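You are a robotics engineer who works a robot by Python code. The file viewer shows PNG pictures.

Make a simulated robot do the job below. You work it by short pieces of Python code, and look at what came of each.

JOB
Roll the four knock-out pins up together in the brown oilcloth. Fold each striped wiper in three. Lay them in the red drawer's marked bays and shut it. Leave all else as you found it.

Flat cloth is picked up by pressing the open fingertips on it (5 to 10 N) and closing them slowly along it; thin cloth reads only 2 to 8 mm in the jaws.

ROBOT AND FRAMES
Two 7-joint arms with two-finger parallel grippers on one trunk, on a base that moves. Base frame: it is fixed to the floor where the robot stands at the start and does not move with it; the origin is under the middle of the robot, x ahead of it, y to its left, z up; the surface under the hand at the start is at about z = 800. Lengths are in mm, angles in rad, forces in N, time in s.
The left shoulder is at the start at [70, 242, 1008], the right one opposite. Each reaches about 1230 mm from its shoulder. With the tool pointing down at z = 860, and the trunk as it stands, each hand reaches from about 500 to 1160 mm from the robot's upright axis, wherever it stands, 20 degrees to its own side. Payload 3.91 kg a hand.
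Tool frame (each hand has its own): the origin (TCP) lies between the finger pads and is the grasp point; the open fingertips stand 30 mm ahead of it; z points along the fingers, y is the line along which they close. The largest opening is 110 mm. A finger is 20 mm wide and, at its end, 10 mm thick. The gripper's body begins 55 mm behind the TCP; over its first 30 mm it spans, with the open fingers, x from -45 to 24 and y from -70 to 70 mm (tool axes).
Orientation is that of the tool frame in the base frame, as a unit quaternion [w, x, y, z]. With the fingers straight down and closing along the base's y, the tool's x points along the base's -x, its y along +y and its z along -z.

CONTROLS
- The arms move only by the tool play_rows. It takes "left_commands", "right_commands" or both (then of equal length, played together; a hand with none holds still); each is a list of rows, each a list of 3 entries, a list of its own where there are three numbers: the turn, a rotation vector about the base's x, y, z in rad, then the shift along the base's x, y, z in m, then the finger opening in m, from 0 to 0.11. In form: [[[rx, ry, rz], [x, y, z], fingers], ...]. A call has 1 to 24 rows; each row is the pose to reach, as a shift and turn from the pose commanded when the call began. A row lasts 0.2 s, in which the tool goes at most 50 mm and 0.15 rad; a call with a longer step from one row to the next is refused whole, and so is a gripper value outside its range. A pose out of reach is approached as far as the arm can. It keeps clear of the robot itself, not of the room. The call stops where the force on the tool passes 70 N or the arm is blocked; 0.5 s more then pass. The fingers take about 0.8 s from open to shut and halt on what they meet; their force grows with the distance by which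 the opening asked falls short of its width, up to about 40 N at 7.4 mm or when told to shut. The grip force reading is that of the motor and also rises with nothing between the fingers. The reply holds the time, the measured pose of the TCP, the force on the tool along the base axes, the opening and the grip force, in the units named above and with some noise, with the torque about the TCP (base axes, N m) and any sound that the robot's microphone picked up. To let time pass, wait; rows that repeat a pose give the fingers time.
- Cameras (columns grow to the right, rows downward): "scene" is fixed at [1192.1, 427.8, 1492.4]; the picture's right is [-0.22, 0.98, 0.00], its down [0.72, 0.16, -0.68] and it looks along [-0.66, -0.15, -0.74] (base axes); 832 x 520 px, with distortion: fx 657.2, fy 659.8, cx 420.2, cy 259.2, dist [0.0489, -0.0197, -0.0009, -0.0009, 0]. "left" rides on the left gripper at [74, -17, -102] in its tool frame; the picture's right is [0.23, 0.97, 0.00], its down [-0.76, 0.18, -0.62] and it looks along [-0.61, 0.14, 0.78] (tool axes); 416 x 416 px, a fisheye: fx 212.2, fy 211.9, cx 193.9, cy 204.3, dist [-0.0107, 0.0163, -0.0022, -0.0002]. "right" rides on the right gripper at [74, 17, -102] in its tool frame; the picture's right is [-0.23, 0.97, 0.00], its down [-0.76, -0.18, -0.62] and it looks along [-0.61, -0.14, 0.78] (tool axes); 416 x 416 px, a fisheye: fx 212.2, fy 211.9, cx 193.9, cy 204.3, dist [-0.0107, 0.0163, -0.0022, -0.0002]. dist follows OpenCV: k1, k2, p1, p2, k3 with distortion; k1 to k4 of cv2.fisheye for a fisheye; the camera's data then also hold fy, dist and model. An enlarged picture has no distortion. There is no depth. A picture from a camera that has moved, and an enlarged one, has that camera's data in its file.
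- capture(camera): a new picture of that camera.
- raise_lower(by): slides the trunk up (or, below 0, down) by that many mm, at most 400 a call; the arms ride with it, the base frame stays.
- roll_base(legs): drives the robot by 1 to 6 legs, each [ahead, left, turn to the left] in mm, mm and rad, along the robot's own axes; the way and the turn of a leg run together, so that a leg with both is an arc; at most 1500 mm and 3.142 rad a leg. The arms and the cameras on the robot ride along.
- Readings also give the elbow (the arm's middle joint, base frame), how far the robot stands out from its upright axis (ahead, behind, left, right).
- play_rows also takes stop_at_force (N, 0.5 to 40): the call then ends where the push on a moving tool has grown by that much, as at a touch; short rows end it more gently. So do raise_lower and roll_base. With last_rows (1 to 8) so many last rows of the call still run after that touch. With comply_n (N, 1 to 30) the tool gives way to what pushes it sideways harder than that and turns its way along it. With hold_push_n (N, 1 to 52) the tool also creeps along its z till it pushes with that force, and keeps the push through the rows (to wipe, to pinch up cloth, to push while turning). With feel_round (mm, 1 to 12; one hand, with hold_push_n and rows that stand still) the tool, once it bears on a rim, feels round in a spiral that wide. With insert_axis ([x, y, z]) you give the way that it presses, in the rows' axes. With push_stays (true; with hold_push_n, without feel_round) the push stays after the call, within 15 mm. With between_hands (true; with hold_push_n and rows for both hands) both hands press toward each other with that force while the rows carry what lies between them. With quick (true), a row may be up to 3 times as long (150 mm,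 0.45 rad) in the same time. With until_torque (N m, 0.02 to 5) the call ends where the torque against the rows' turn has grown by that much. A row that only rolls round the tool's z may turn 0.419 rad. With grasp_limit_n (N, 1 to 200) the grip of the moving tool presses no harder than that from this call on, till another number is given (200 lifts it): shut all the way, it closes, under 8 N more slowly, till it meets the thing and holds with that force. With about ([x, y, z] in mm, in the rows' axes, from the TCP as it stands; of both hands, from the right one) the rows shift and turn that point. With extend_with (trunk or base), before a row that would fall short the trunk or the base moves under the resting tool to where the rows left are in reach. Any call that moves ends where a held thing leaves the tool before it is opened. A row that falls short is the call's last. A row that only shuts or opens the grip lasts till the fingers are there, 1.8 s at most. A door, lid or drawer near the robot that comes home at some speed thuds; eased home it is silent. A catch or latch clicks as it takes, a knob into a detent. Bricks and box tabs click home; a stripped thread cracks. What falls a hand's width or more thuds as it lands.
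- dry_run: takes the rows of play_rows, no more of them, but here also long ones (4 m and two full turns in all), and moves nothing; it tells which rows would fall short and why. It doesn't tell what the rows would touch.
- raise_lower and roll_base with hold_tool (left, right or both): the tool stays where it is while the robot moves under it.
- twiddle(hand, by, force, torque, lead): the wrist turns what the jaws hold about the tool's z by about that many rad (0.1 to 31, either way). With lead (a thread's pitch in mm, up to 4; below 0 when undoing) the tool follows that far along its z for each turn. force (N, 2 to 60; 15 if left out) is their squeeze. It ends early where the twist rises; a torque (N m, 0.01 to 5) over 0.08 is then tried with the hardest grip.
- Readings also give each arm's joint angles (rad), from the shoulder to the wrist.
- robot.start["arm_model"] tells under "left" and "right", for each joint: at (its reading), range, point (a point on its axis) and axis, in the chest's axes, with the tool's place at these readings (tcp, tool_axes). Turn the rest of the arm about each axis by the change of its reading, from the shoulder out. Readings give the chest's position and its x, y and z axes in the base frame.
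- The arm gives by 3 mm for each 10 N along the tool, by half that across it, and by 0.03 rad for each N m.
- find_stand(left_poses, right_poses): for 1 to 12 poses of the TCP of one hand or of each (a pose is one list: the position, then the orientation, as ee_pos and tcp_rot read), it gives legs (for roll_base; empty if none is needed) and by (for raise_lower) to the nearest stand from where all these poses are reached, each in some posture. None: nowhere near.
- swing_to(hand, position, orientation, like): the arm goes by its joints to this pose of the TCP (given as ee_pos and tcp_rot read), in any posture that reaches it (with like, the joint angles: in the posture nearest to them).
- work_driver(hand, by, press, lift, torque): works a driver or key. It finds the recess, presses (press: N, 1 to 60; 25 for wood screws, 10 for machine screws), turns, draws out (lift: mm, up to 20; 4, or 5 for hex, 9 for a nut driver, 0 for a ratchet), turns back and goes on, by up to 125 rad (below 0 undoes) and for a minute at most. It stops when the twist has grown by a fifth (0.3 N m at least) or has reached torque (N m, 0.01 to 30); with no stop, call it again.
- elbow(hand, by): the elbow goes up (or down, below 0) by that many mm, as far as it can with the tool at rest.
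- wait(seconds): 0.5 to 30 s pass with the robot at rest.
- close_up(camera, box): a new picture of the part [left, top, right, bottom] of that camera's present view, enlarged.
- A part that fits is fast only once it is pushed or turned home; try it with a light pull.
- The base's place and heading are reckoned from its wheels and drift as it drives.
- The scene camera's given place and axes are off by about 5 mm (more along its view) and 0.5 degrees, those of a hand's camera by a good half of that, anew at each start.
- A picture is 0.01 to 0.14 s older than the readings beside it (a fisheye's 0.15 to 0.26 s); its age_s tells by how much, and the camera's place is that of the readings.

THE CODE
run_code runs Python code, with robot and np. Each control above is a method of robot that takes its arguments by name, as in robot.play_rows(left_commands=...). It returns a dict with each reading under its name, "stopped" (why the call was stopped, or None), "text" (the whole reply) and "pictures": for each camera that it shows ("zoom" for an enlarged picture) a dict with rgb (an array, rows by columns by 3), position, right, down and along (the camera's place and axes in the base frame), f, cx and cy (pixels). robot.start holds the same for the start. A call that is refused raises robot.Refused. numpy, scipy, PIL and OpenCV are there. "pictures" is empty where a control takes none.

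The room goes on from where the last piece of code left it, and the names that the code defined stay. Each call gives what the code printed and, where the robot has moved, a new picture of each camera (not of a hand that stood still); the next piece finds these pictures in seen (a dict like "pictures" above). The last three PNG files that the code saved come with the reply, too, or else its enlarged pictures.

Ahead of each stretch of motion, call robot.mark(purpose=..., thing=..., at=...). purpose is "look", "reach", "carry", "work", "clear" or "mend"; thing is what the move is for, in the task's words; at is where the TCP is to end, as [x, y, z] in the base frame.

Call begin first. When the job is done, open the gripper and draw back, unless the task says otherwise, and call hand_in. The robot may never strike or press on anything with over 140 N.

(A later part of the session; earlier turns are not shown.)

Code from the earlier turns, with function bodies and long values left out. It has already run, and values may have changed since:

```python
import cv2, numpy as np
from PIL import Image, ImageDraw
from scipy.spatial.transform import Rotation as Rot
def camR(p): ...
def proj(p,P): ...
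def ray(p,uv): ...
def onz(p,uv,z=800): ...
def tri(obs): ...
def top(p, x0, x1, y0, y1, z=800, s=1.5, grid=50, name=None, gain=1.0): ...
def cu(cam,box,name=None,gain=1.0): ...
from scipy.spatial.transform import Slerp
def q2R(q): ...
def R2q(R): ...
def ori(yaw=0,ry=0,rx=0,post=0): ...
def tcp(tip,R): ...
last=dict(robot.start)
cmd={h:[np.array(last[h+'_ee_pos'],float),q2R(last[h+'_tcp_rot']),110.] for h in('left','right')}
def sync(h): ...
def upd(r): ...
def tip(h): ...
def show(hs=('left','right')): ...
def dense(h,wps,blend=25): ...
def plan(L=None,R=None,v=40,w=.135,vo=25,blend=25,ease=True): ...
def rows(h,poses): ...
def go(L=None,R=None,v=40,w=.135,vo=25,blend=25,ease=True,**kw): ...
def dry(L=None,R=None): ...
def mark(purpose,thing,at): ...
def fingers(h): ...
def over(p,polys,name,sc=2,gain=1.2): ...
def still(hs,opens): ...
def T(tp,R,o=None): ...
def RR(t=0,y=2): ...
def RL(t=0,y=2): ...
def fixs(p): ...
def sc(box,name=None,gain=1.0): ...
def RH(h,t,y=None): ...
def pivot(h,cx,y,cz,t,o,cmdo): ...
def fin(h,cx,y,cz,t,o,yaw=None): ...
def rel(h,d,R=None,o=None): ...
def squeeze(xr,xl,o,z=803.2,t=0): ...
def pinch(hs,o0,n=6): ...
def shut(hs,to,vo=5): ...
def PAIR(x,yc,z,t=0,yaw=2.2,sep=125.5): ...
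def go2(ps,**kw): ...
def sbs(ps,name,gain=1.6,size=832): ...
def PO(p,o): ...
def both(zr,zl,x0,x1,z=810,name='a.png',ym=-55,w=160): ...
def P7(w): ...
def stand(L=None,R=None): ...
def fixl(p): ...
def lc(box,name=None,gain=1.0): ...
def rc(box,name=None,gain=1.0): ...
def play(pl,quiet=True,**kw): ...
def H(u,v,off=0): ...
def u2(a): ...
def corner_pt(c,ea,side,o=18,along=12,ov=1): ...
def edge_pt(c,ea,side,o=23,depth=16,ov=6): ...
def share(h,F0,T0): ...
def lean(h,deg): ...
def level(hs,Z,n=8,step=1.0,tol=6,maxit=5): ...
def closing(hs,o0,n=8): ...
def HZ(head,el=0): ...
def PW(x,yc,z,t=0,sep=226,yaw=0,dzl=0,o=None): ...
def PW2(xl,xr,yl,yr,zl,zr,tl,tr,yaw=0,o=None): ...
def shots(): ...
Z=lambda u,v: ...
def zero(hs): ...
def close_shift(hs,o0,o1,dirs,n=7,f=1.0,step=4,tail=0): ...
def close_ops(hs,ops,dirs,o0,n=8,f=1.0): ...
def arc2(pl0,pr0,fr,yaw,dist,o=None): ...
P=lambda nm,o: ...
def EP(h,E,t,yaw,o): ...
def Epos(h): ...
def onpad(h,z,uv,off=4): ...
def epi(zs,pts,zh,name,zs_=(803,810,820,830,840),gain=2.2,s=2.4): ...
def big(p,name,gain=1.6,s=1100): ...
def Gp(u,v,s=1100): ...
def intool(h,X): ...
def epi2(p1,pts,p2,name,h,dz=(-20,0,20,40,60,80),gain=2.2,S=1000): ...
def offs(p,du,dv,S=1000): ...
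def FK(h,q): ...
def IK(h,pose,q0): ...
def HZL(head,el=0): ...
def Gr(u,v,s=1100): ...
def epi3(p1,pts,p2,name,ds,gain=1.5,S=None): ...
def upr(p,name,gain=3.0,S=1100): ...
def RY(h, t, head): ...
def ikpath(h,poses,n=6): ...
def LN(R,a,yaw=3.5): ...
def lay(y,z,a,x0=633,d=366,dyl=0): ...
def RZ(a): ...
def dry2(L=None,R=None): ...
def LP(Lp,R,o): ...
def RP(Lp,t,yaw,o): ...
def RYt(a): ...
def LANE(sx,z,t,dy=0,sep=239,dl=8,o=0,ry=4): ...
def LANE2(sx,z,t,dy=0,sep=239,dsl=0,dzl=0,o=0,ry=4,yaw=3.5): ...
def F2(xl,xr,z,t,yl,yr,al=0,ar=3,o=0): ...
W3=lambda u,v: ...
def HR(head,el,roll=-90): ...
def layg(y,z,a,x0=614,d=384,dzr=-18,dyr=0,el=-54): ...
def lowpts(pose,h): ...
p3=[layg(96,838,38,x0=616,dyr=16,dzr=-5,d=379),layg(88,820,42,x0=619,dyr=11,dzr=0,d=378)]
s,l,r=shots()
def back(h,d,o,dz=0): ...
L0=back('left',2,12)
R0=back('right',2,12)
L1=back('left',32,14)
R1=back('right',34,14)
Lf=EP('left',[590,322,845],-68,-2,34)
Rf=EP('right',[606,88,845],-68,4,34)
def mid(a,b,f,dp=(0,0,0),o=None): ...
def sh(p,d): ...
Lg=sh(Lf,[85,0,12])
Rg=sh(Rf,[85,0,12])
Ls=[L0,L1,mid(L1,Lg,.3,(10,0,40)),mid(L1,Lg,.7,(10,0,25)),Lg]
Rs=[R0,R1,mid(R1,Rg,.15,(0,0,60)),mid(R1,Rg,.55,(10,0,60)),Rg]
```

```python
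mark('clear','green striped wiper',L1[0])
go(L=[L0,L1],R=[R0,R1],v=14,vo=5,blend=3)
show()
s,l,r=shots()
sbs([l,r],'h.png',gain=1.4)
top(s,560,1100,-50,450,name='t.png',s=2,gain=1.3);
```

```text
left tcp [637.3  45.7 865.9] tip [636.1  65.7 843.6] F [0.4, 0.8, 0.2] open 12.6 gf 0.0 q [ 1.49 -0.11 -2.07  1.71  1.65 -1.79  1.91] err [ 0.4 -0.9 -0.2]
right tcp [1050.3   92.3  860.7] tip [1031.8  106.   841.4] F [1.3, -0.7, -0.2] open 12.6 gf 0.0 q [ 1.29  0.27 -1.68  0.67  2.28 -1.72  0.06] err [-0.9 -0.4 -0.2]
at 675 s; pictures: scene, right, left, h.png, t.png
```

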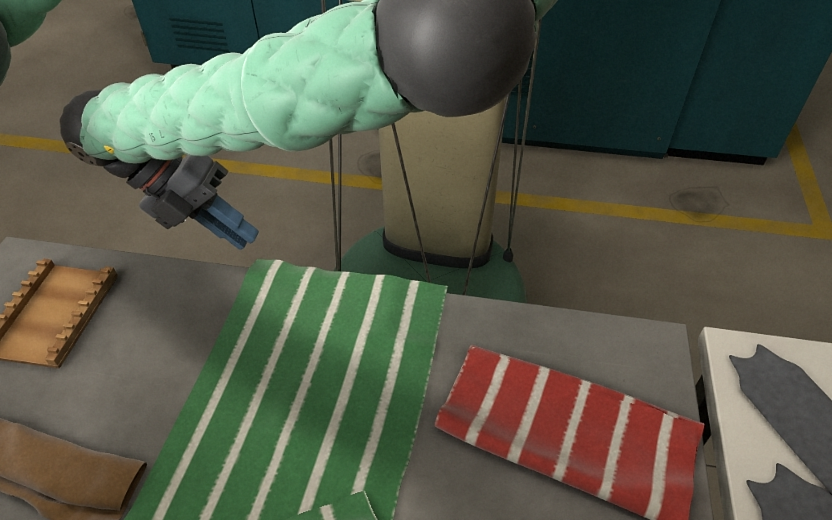

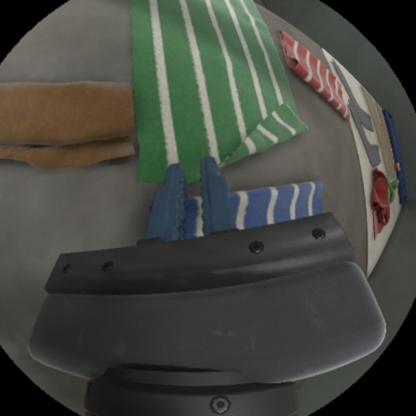

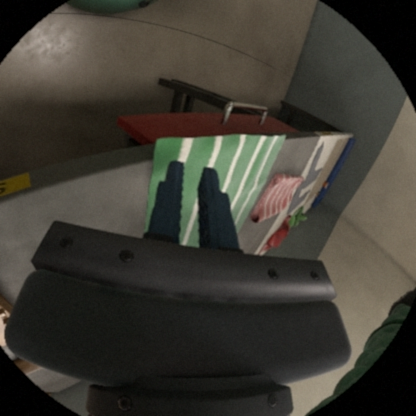

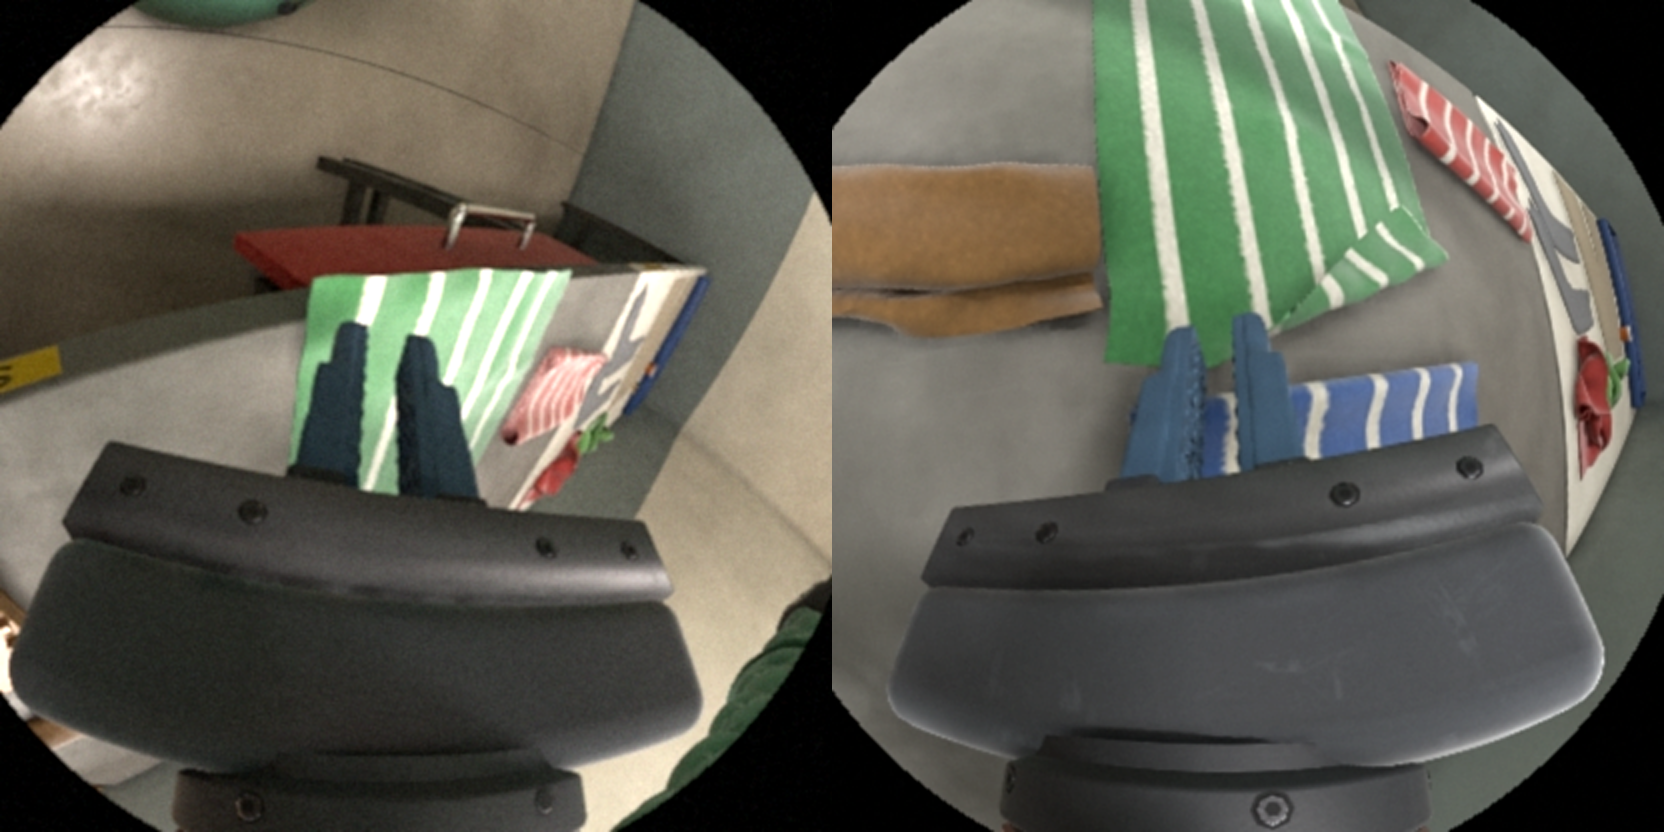

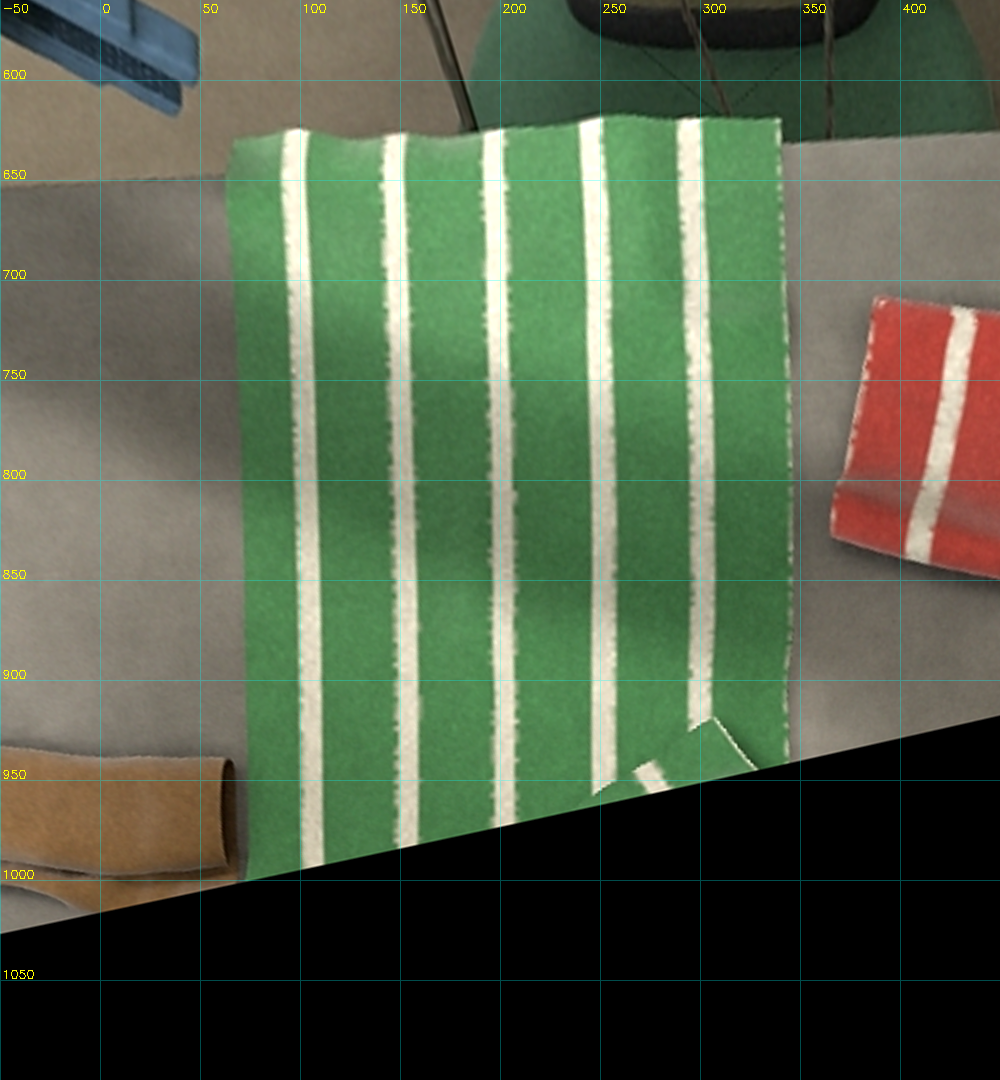

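```python
Rf=EP('right',[606,83,845],-68,4,34); Rg=sh(Rf,[85,0,12])
mark('reach','green striped wiper',Lf[0])
go(L=Ls[2:],R=Rs[2:4]+[Rg],v=40,w=.135,blend=30)
show()
if not last['stopped']:
    r_=upd(robot.roll_base(legs=[[-85,0,0]])); sync('left'); sync('right'); print(last['robot x, y, heading'],r_['stopped'])
    show()
s,l,r=shots()
sbs([l,r],'h.png',gain=1.4)
top(s,560,1100,-50,450,name='t.png',s=2,gain=1.3);
```

```text
left tcp [641.1 323.2 852.9] tip [668.9 322.3 841.6] F [0.5, 0.1, -0.1] open 32.6 gf 0.0 q [ 1.47  0.44 -2.56  2.35 -0.22 -1.84  0.8 ] err [0.3 0.  0.4]
right tcp [655.4  80.3 852.1] tip [683.2  82.4 841. ] F [1.1, -0.3, 0.7] open 34.4 gf 0.1 q [ 1.21  0.71 -2.23  2.33 -0.44 -1.65  0.44] err [-1.5 -0.3 -0.4]
[44.6, 203.7, 0.0] None
left tcp [557.6 322.3 852.6] tip [585.4 321.4 841.3] F [0.4, 0.4, 0.4] open 32.6 gf 0.1 q [ 1.47  0.44 -2.56  2.34 -0.22 -1.84  0.81] err [0. 0. 0.]
right tcp [571.9  80.2 852.6] tip [599.7  82.2 841.4] F [0.6, -0.8, 0.7] open 34.4 gf 0.1 q [ 1.21  0.71 -2.23  2.33 -0.43 -1.65  0.44] err [0. 0. 0.]
at 681 s; pictures: scene, right, left, h.png, t.png
```

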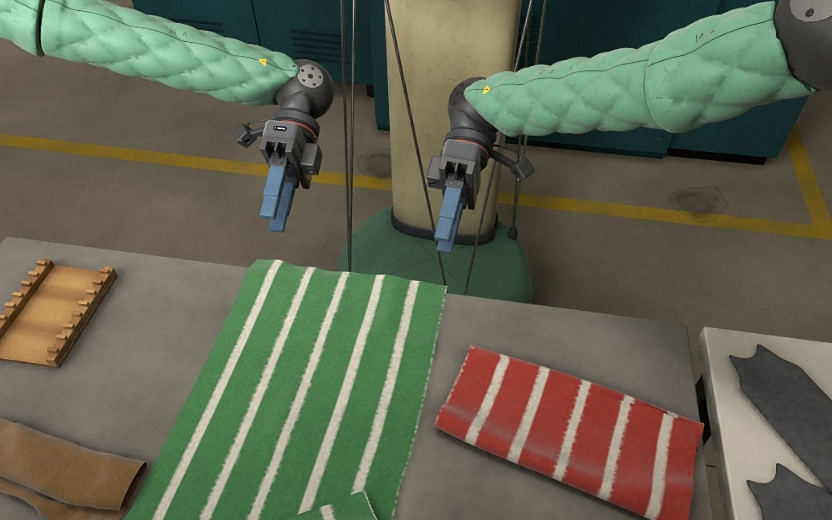

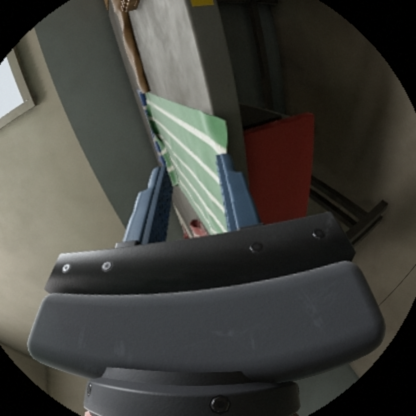

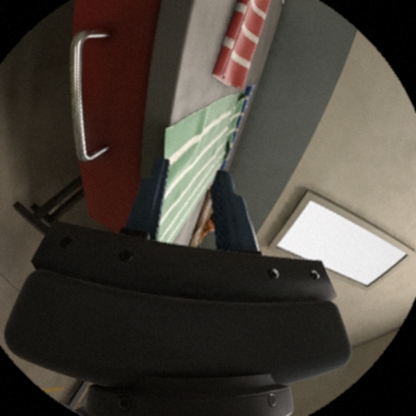

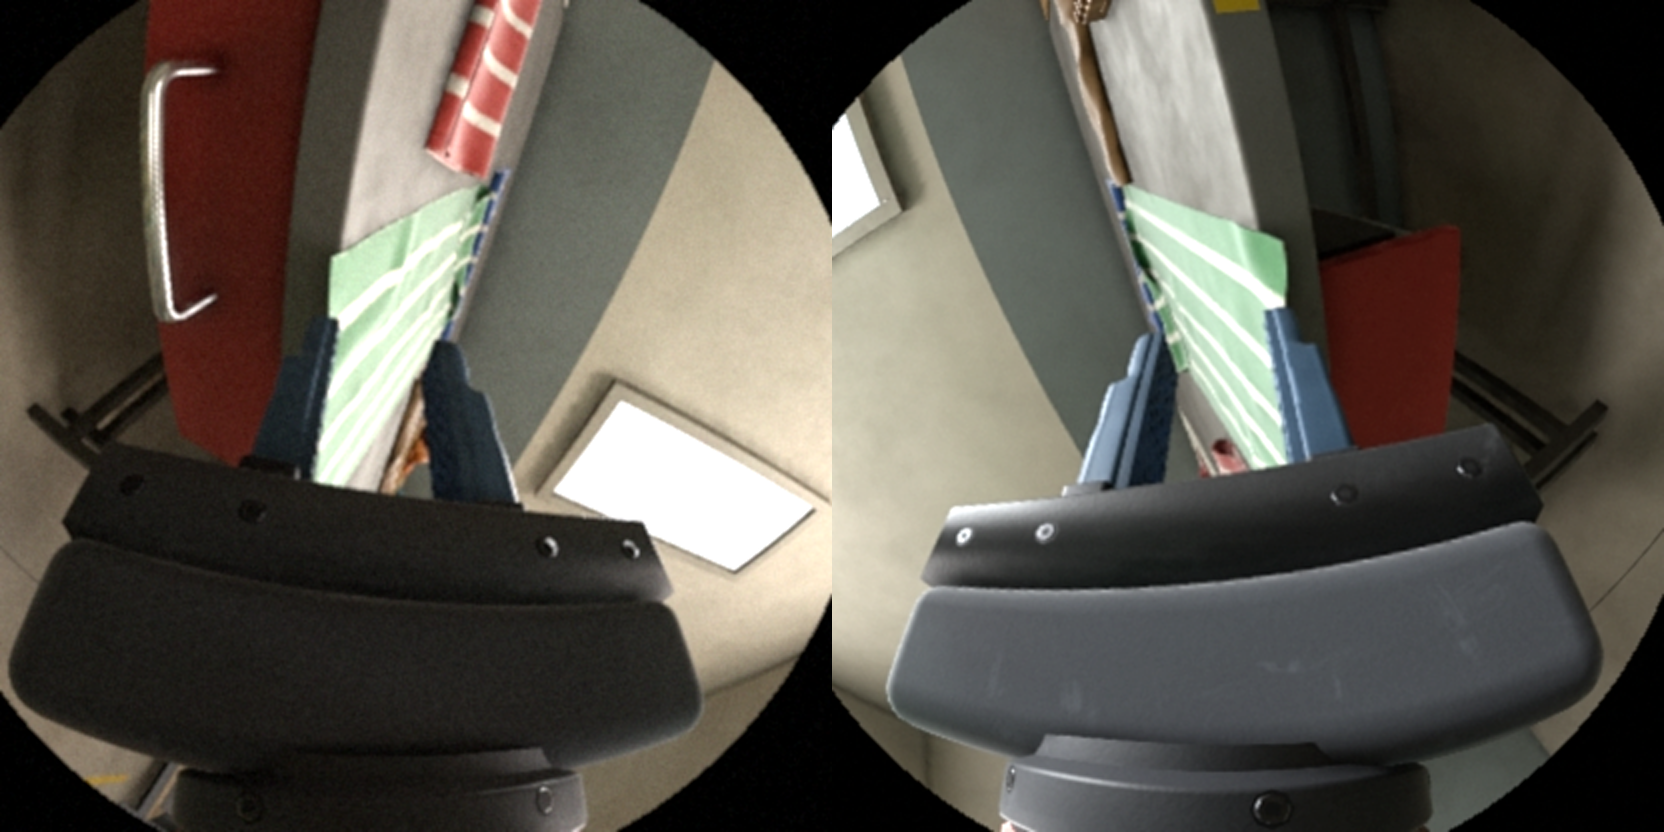

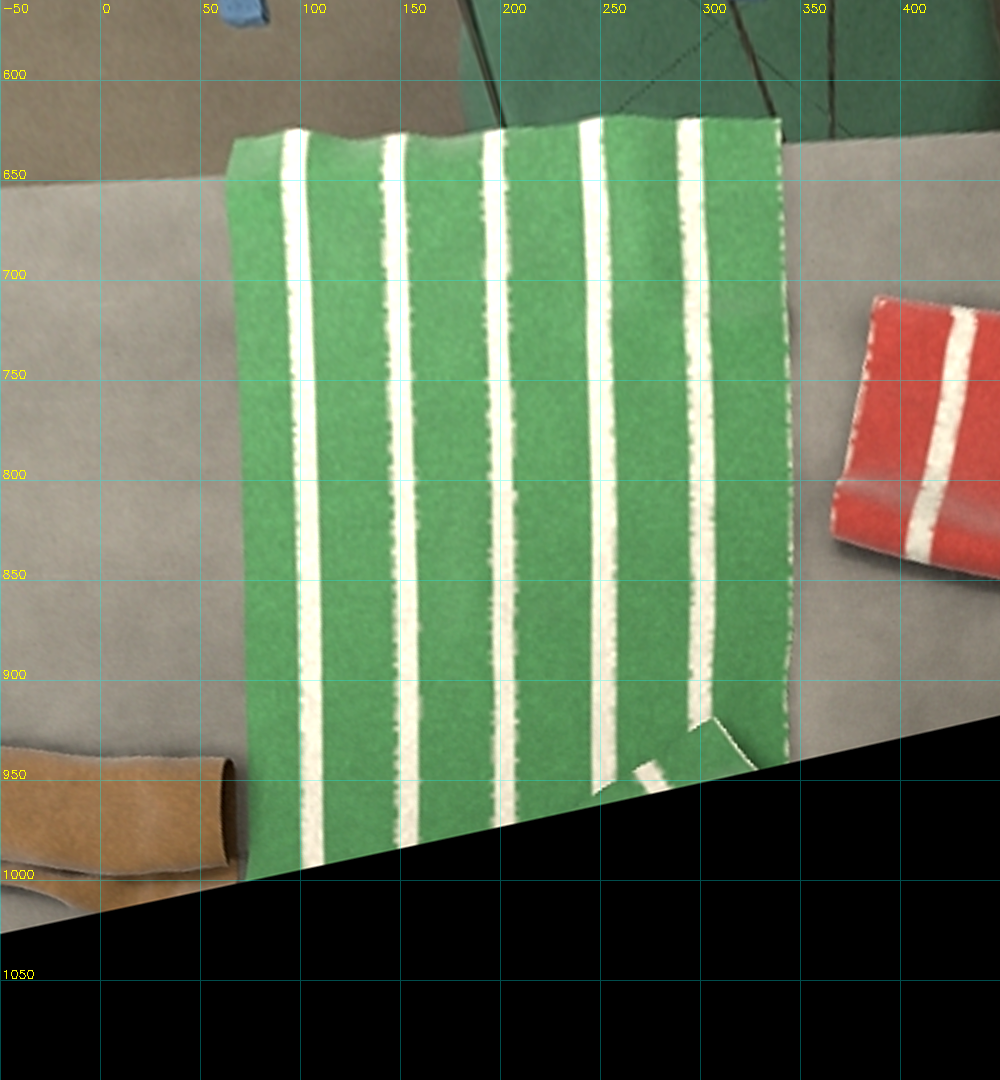

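```python
def PX(p,xy,z=800): return proj(p,[[xy[0],xy[1],z]])[0]
cl=PX(s,(619,340)); cr=PX(s,(630,66.5))
print('L corner',tri([(s,cl),(l,(165.5,128))])); print('R corner',tri([(s,cr),(r,(226,120.5))]))
print('L edge',tri([(s,PX(s,(631.5,340.5))),(l,(171,125))]), onz(l,[(171,125),(177,75),(186,20)]).round(1))
print('R edge',tri([(s,PX(s,(647,63.5))),(r,(212,115))]), onz(r,[(212,115),(205,65),(193,12)]).round(1))
print('R stripe',tri([(s,PX(s,(624.5,97))),(r,(222,152))]))
lc([140,105,240,205],'a.png',1.4); rc([150,100,250,200],'b.png',1.4);
```

```text
L corner (array([616.809, 336.992, 799.146]), [3.1, 3.1])
R corner (array([628.02 ,  64.957, 797.392]), [0.3, 0.3])
L edge (array([628.568, 337.02 , 798.336]), [3.4, 3.4]) [[626.2 334.4 800. ]
 [618.8 381.2 800. ]
 [613.  426.6 800. ]]
R edge (array([647.572,  63.7  , 800.593]), [0.2, 0.2]) [[648.8  64.  800. ]
 [643.   16.5 800. ]
 [643.3 -30.1 800. ]]
R stripe (array([629.676,  96.894, 804.476]), [2.7, 2.7])
at 681 s; pictures: a.png, b.png
```

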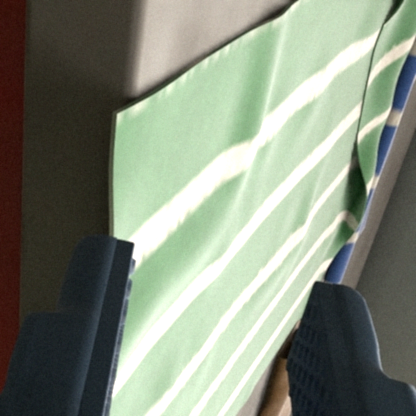

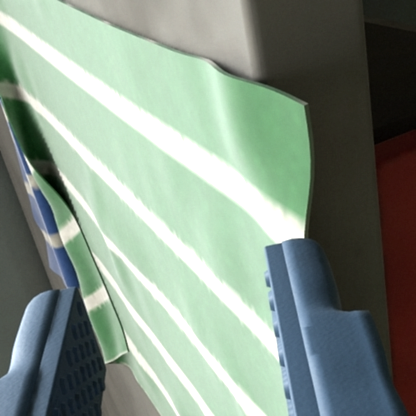

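```python
xl,xr,yl,yr=628,643.5,319,83
La=[EP('left',[xl-20,yl,828],-70,-2,34),EP('left',[xl-10,yl,809],-72,-2,34),EP('left',[xl-1.5,yl,804],-72,-2,34)]
Ra=[EP('right',[xr-24,yr,828],-70,4,34),EP('right',[xr-13,yr,809],-72,4,34),EP('right',[xr-1.5,yr,804.5],-72,4,34)]
print(dry2(La,Ra))
mark('reach','green striped wiper',La[-1][0])
go(L=La,R=Ra,v=12,blend=8)
show()
s,l,r=shots()
lc([130,105,260,235],'a.png',1.4); rc([130,100,260,230],'b.png',1.4);
print(Epos('left'),Epos('right'))
```

```text
every row is in reach
left tcp [593.4 320.2 797. ] tip [621.9 319.3 787.6] F [0.6, 0.2, 0.6] open 32.6 gf 0.0 q [ 1.28  0.55 -2.41  2.18 -0.41 -1.74  0.66] err [ 0.7  0.  -0.1]
right tcp [608.6  81.2 797.8] tip [637.1  83.1 788.6] F [1.2, 0.0, 0.8] open 34.4 gf 0.0 q [ 1.12  0.7  -2.18  2.17 -0.54 -1.58  0.46] err [0.3 0.6 0.2]
[626.972 319.147 803.122] [642.341  83.523 805.012]
at 683 s; pictures: scene, right, left, a.png, b.png
```

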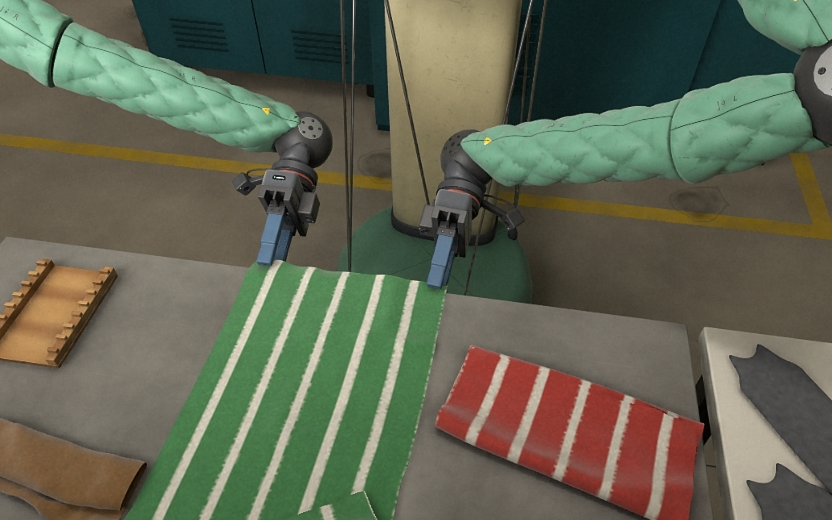

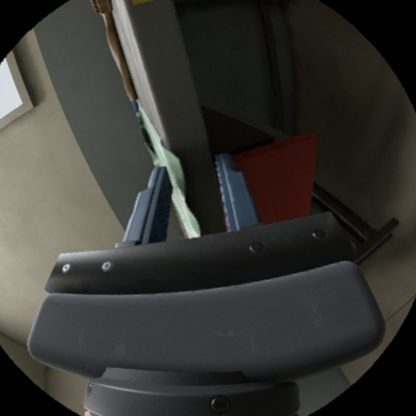

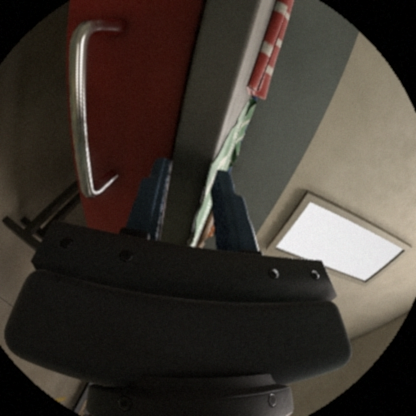

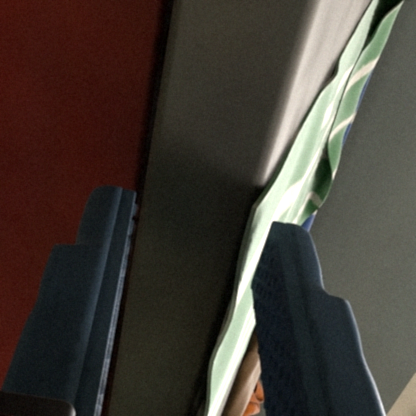

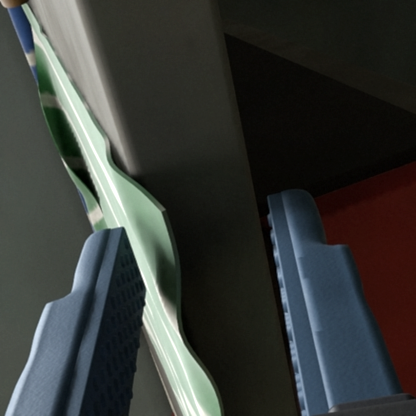

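```python
mark('reach','green striped wiper',EP('left',[xl-1.5,yl,804],-72,-2,0)[0])
go(L=[EP('left',[xl-1.5,yl,804],-72,-2,0)]*1,R=[EP('right',[xr-1.5,yr,804.5],-72,4,0)],v=12,vo=7,ease=False,grasp_limit_n=200)
go(L=[tuple(cmd['left'])],R=[tuple(cmd['right'])],ease=False) if last['left_gripper_force']<30 or last['right_gripper_force']<30 else None
show()
s,l,r=shots()
lc([130,105,260,235],'a.png',1.4); rc([130,100,260,230],'b.png',1.4);
top(s,560,760,20,400,name='t.png',s=3,gain=1.3);
```

```text
left tcp [598.8 320.5 813.1] tip [627.3 319.5 803.8] F [0.2, 0.8, 0.4] open 1.9 gf 27.2 q [ 1.2   0.65 -2.26  2.21 -0.47 -1.68  0.52] err [ 0.8  0.5 -0.2]
right tcp [614.5  80.3 813.1] tip [643.   82.3 803.8] F [1.0, -0.3, 0.9] open 1.9 gf 39.8 q [ 1.14  0.71 -2.17  2.19 -0.51 -1.58  0.45] err [ 1.  -0.7 -0.7]
at 686 s; pictures: scene, right, left, a.png, b.png, t.png
```

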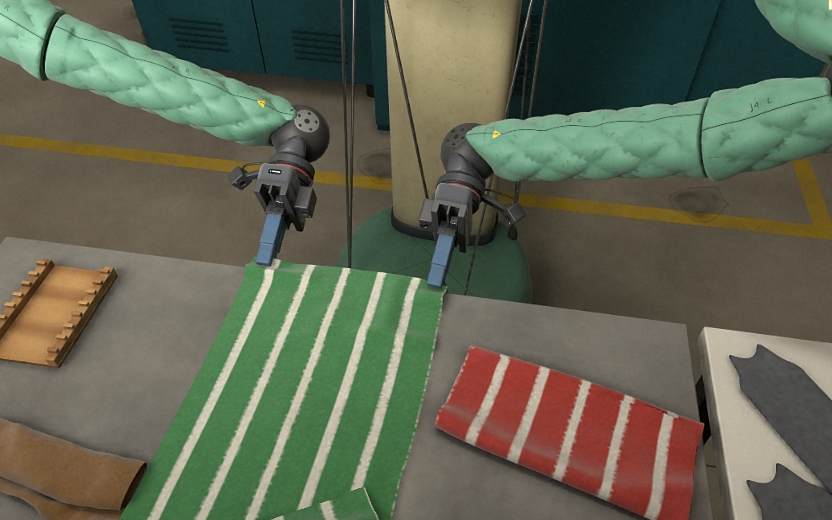

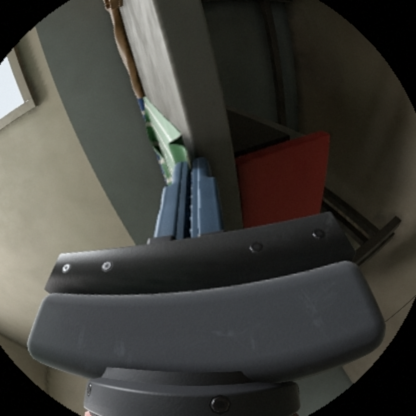

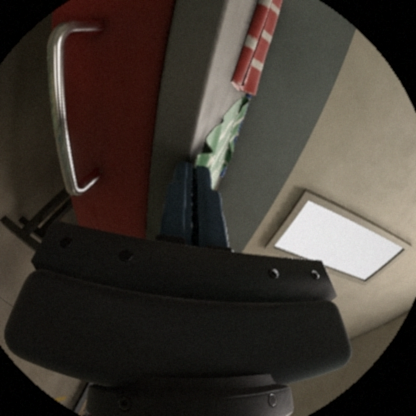

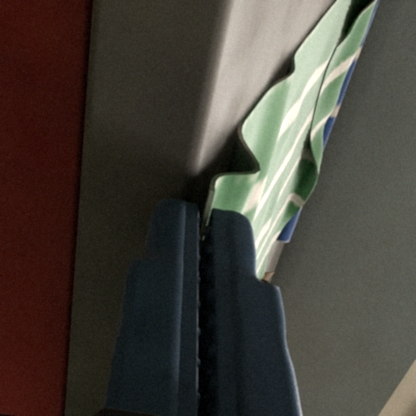

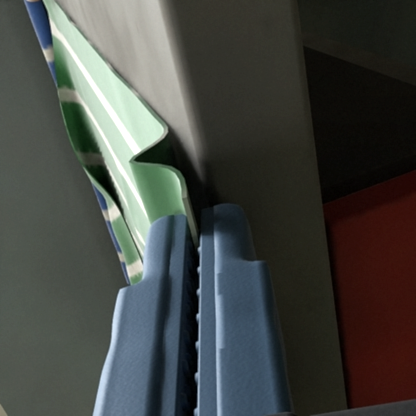

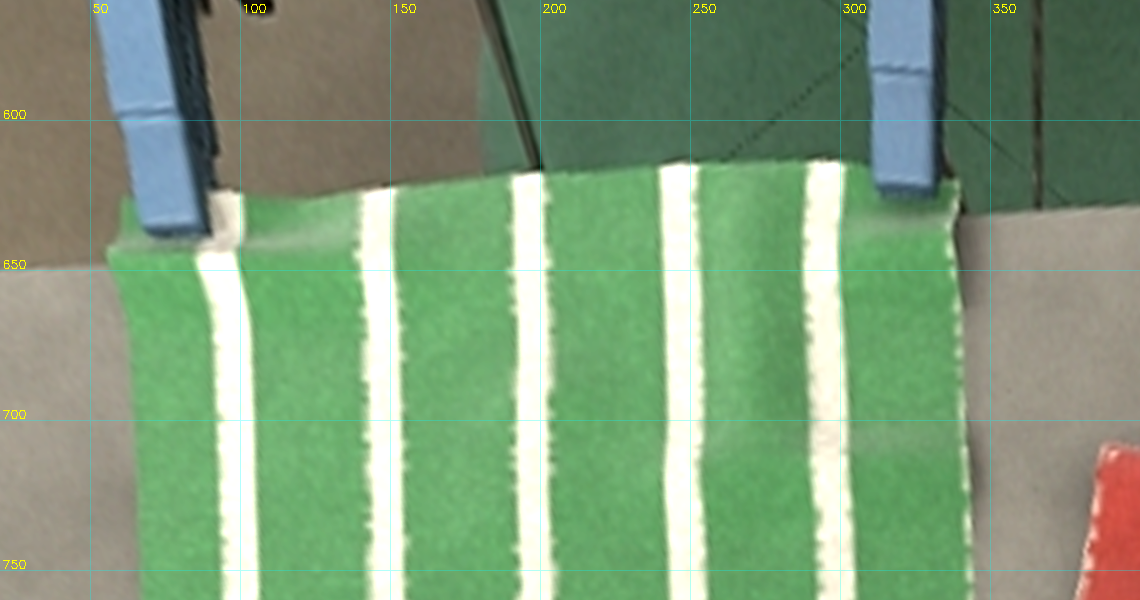

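```python
def LG(sx,z,t,dy=0,sep=238,dl=5,o=0,ry=0): return LANE(sx,z,t,dy,sep,dl,o,ry)
pl=[LG(-12,30,-66,1,dl=2),LG(-14,110,-48,1,dl=4),LG(-16,230,-25),LG(-20,350,-8),LG(-24,440,0)]
print(dry2([p[0] for p in pl],[p[1] for p in pl]))
print([np.round(p[0]) for p in pl[0]])
ikpath('left',[p[0] for p in pl]); ikpath('right',[p[1] for p in pl])
```

```text
every row is in reach
[array([588., 317., 843.]), array([604.,  80., 842.])]
[ 1.21  0.65 -2.19  2.27 -0.29 -1.73  0.5 ] elbow [ 527.  747. 1129.] err 0.0
[ 1.36  0.74 -2.02  2.43  0.21 -1.61  0.38] elbow [ 525.  782. 1203.] err 0.0
[ 1.58  0.81 -1.77  2.44  0.99 -1.51  0.17] elbow [ 516.  808. 1303.] err 0.0
[ 1.72  0.82 -1.58  2.33  1.58 -1.57 -0.  ] elbow [ 508.  811. 1368.] err 0.0
[ 1.81  0.8  -1.49  2.23  1.86 -1.66 -0.07] elbow [ 506.  805. 1408.] err 0.0
[ 1.18  0.73 -2.14  2.27 -0.36 -1.56  0.4 ] elbow [ 504. -381. 1126.] err 0.0
[ 1.36  0.79 -2.01  2.41  0.18 -1.47  0.26] elbow [ 511. -405. 1205.] err 0.0
[ 1.61  0.83 -1.81  2.42  0.99 -1.42  0.03] elbow [ 510. -419. 1310.] err 0.0
[ 1.77  0.82 -1.64  2.3   1.58 -1.52 -0.15] elbow [ 507. -415. 1378.] err 0.0
[ 1.86  0.8  -1.56  2.2   1.86 -1.63 -0.22] elbow [ 506. -406. 1418.] err 0.0
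at 686 s; pictures: scene
```

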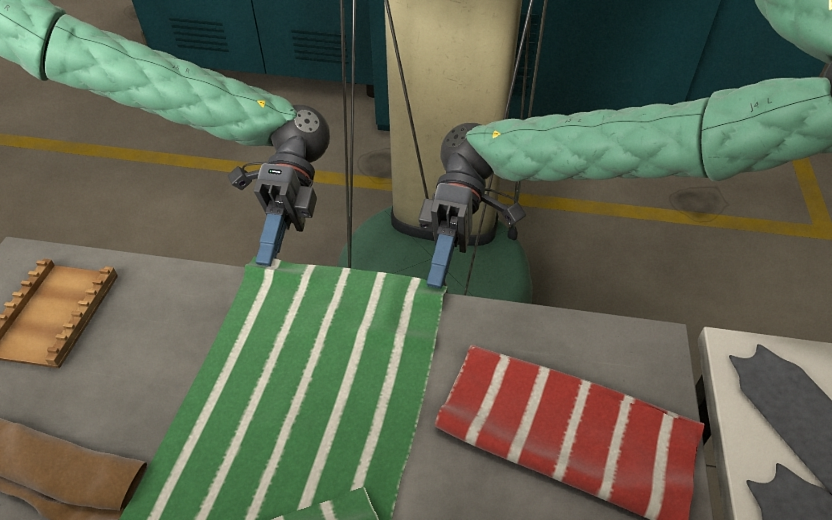

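```python
mark('work','green striped wiper',pl[-1][0][0])
go2(pl,v=[14,24,30,30,24],w=.1,blend=25)
show()
s,l,r=shots()
Image.fromarray(cv2.resize(s['rgb'],None,fx=1.6,fy=1.6,interpolation=cv2.INTER_CUBIC)).save('s.png')
sbs([l,r],'h.png',gain=1.4)
```

```text
left tcp [ 605.3  317.1 1274.6] tip [ 605.3  317.  1244.6] F [0.5, 0.3, 0.6] open 1.9 gf 27.0 q [ 1.78  0.8  -1.44  2.24  1.86 -1.7  -0.04] err [ 0.5 -0.2 -0.4]
right tcp [ 620.1   79.3 1269.7] tip [ 620.3   79.3 1239.7] F [-0.3, -0.4, -0.5] open 1.9 gf 39.7 q [ 1.89  0.81 -1.57  2.22  1.87 -1.62 -0.22] err [ 0.8 -0.5 -0.3]
at 691 s; pictures: scene, right, left, s.png, h.png
```

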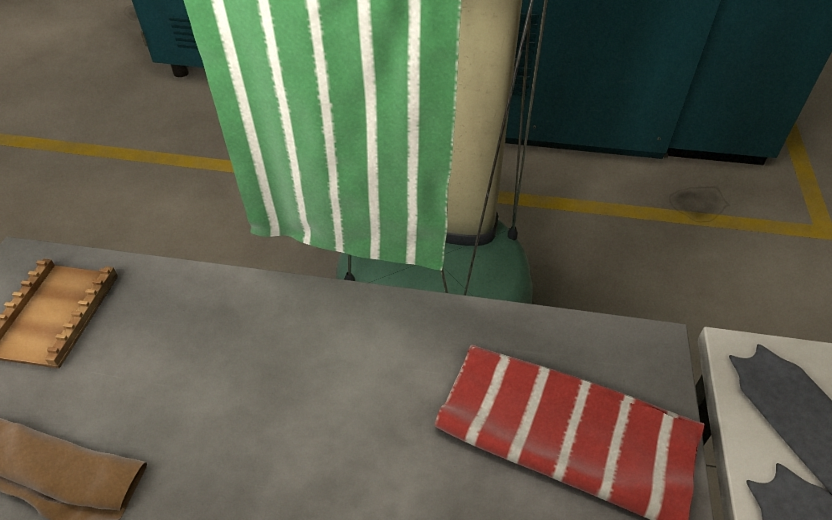

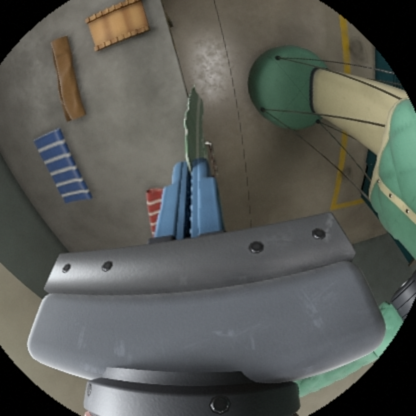

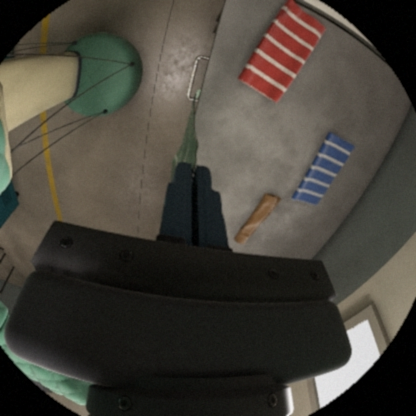

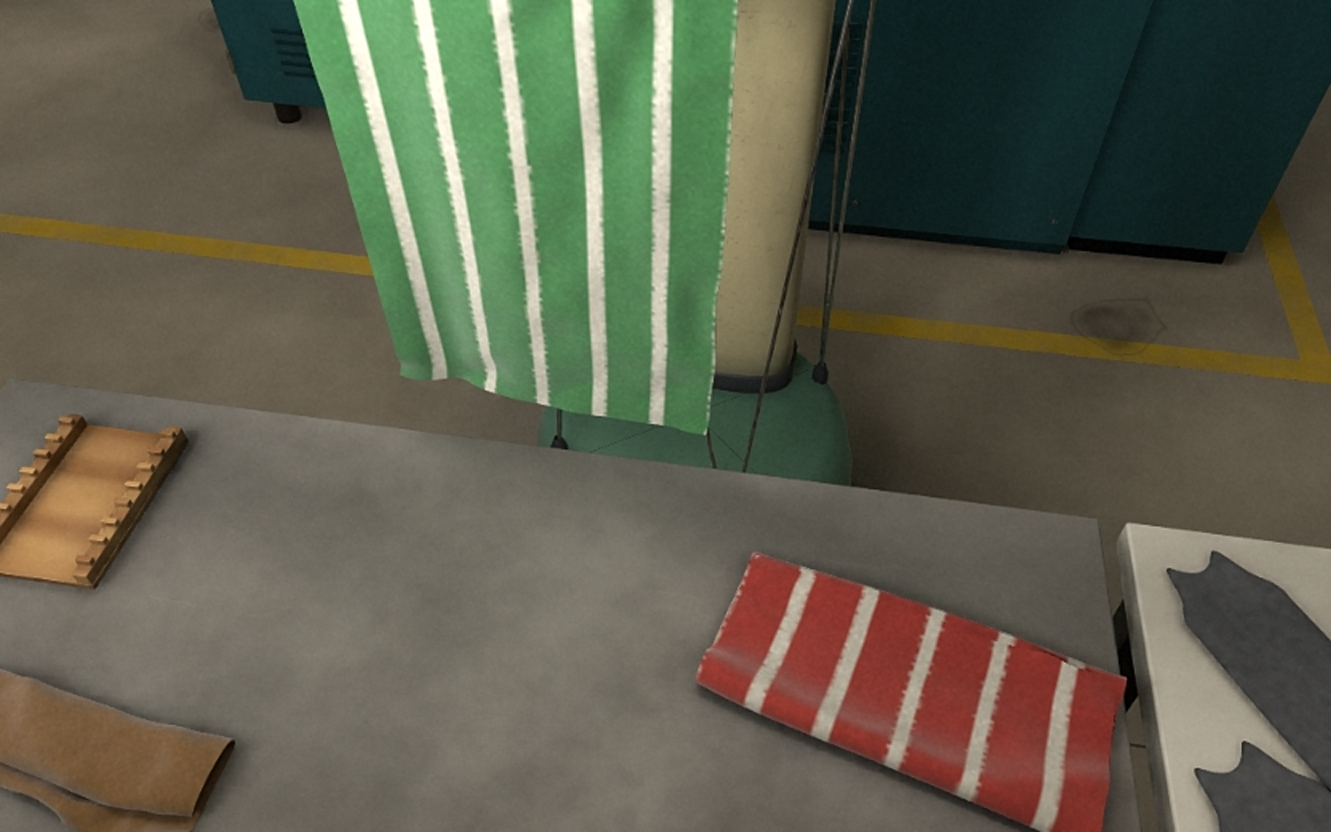

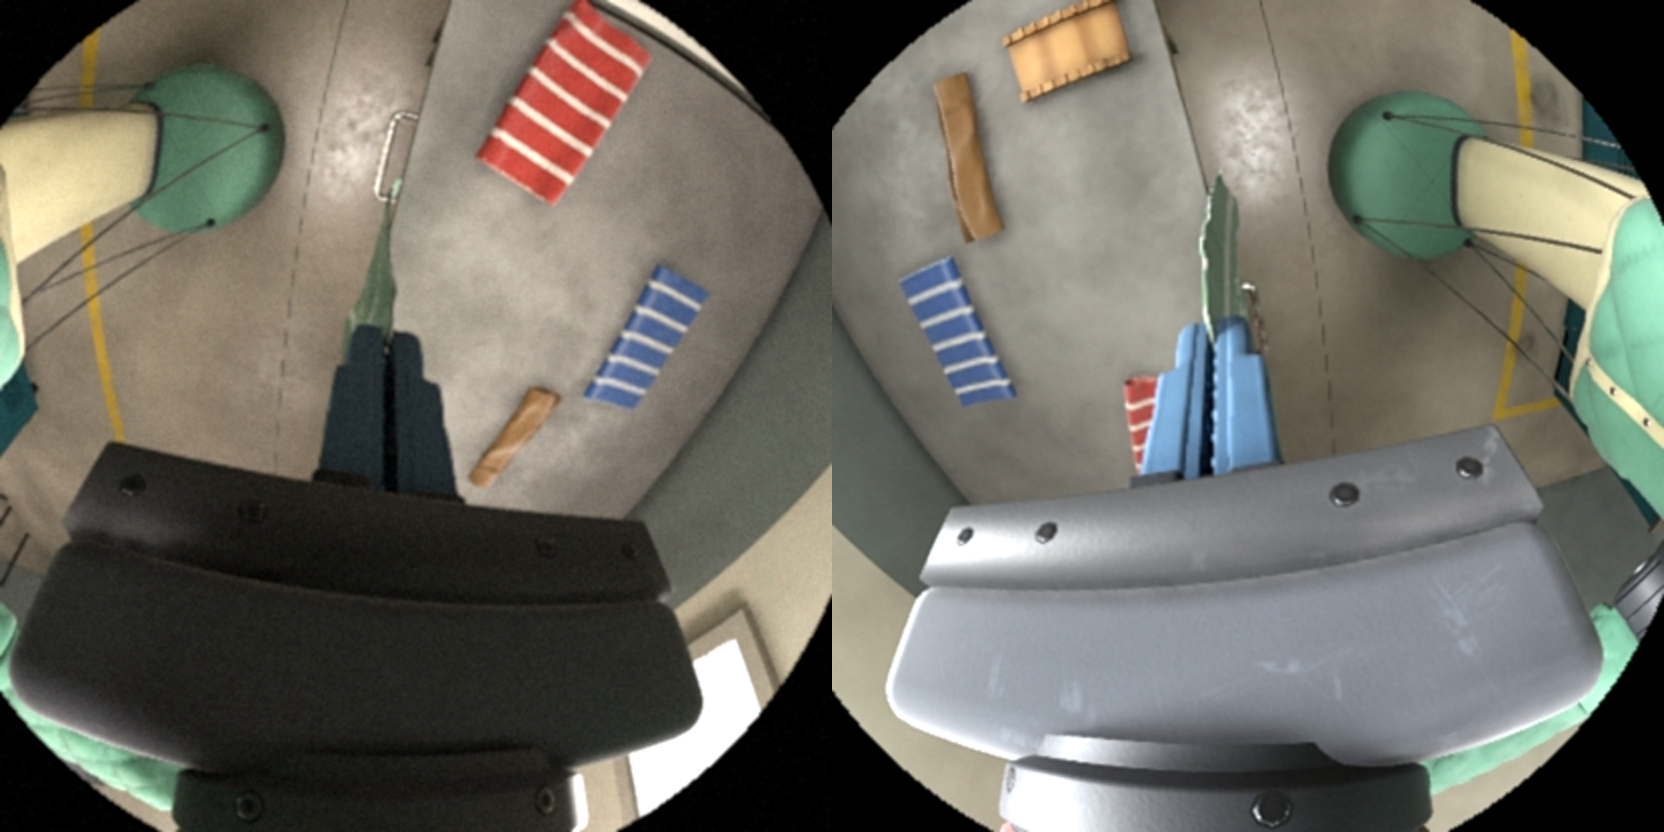

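```python
pl=[LG(-26,385,0),LG(12,348,3),LG(95,310,8),LG(205,235,14),LG(305,130,19),LG(358,64,21)]
t_=dry2([p[0] for p in pl],[p[1] for p in pl]); print(t_)
if 'every row' in t_:
    mark('work','green striped wiper',pl[-1][0][0])
    go2(pl,v=[22,24,28,28,24,14],w=.1,blend=25)
    show()
    s,l,r=shots()
    top(s,560,1100,-50,450,name='t.png',s=2,gain=1.3);
    sbs([l,r],'h.png',gain=1.4)
```

```text
every row is in reach
left tcp [1000.1  341.1  895.7] tip [989.4 340.4 867.7] F [0.9, 0.3, 0.5] open 1.9 gf 26.9 q [ 1.37  0.33 -1.63  0.9   1.71 -1.64 -0.94] err [ 1.5 -0.3 -1. ]
right tcp [1012.7  103.9  890.4] tip [1002.1  103.3  862.3] F [-0.4, -0.8, -0.5] open 1.9 gf 40.0 q [ 1.4   0.23 -1.74  0.81  1.77 -1.61 -1.07] err [ 1.4  0.2 -1.6]
at 699 s; pictures: scene, right, left, t.png, h.png
```

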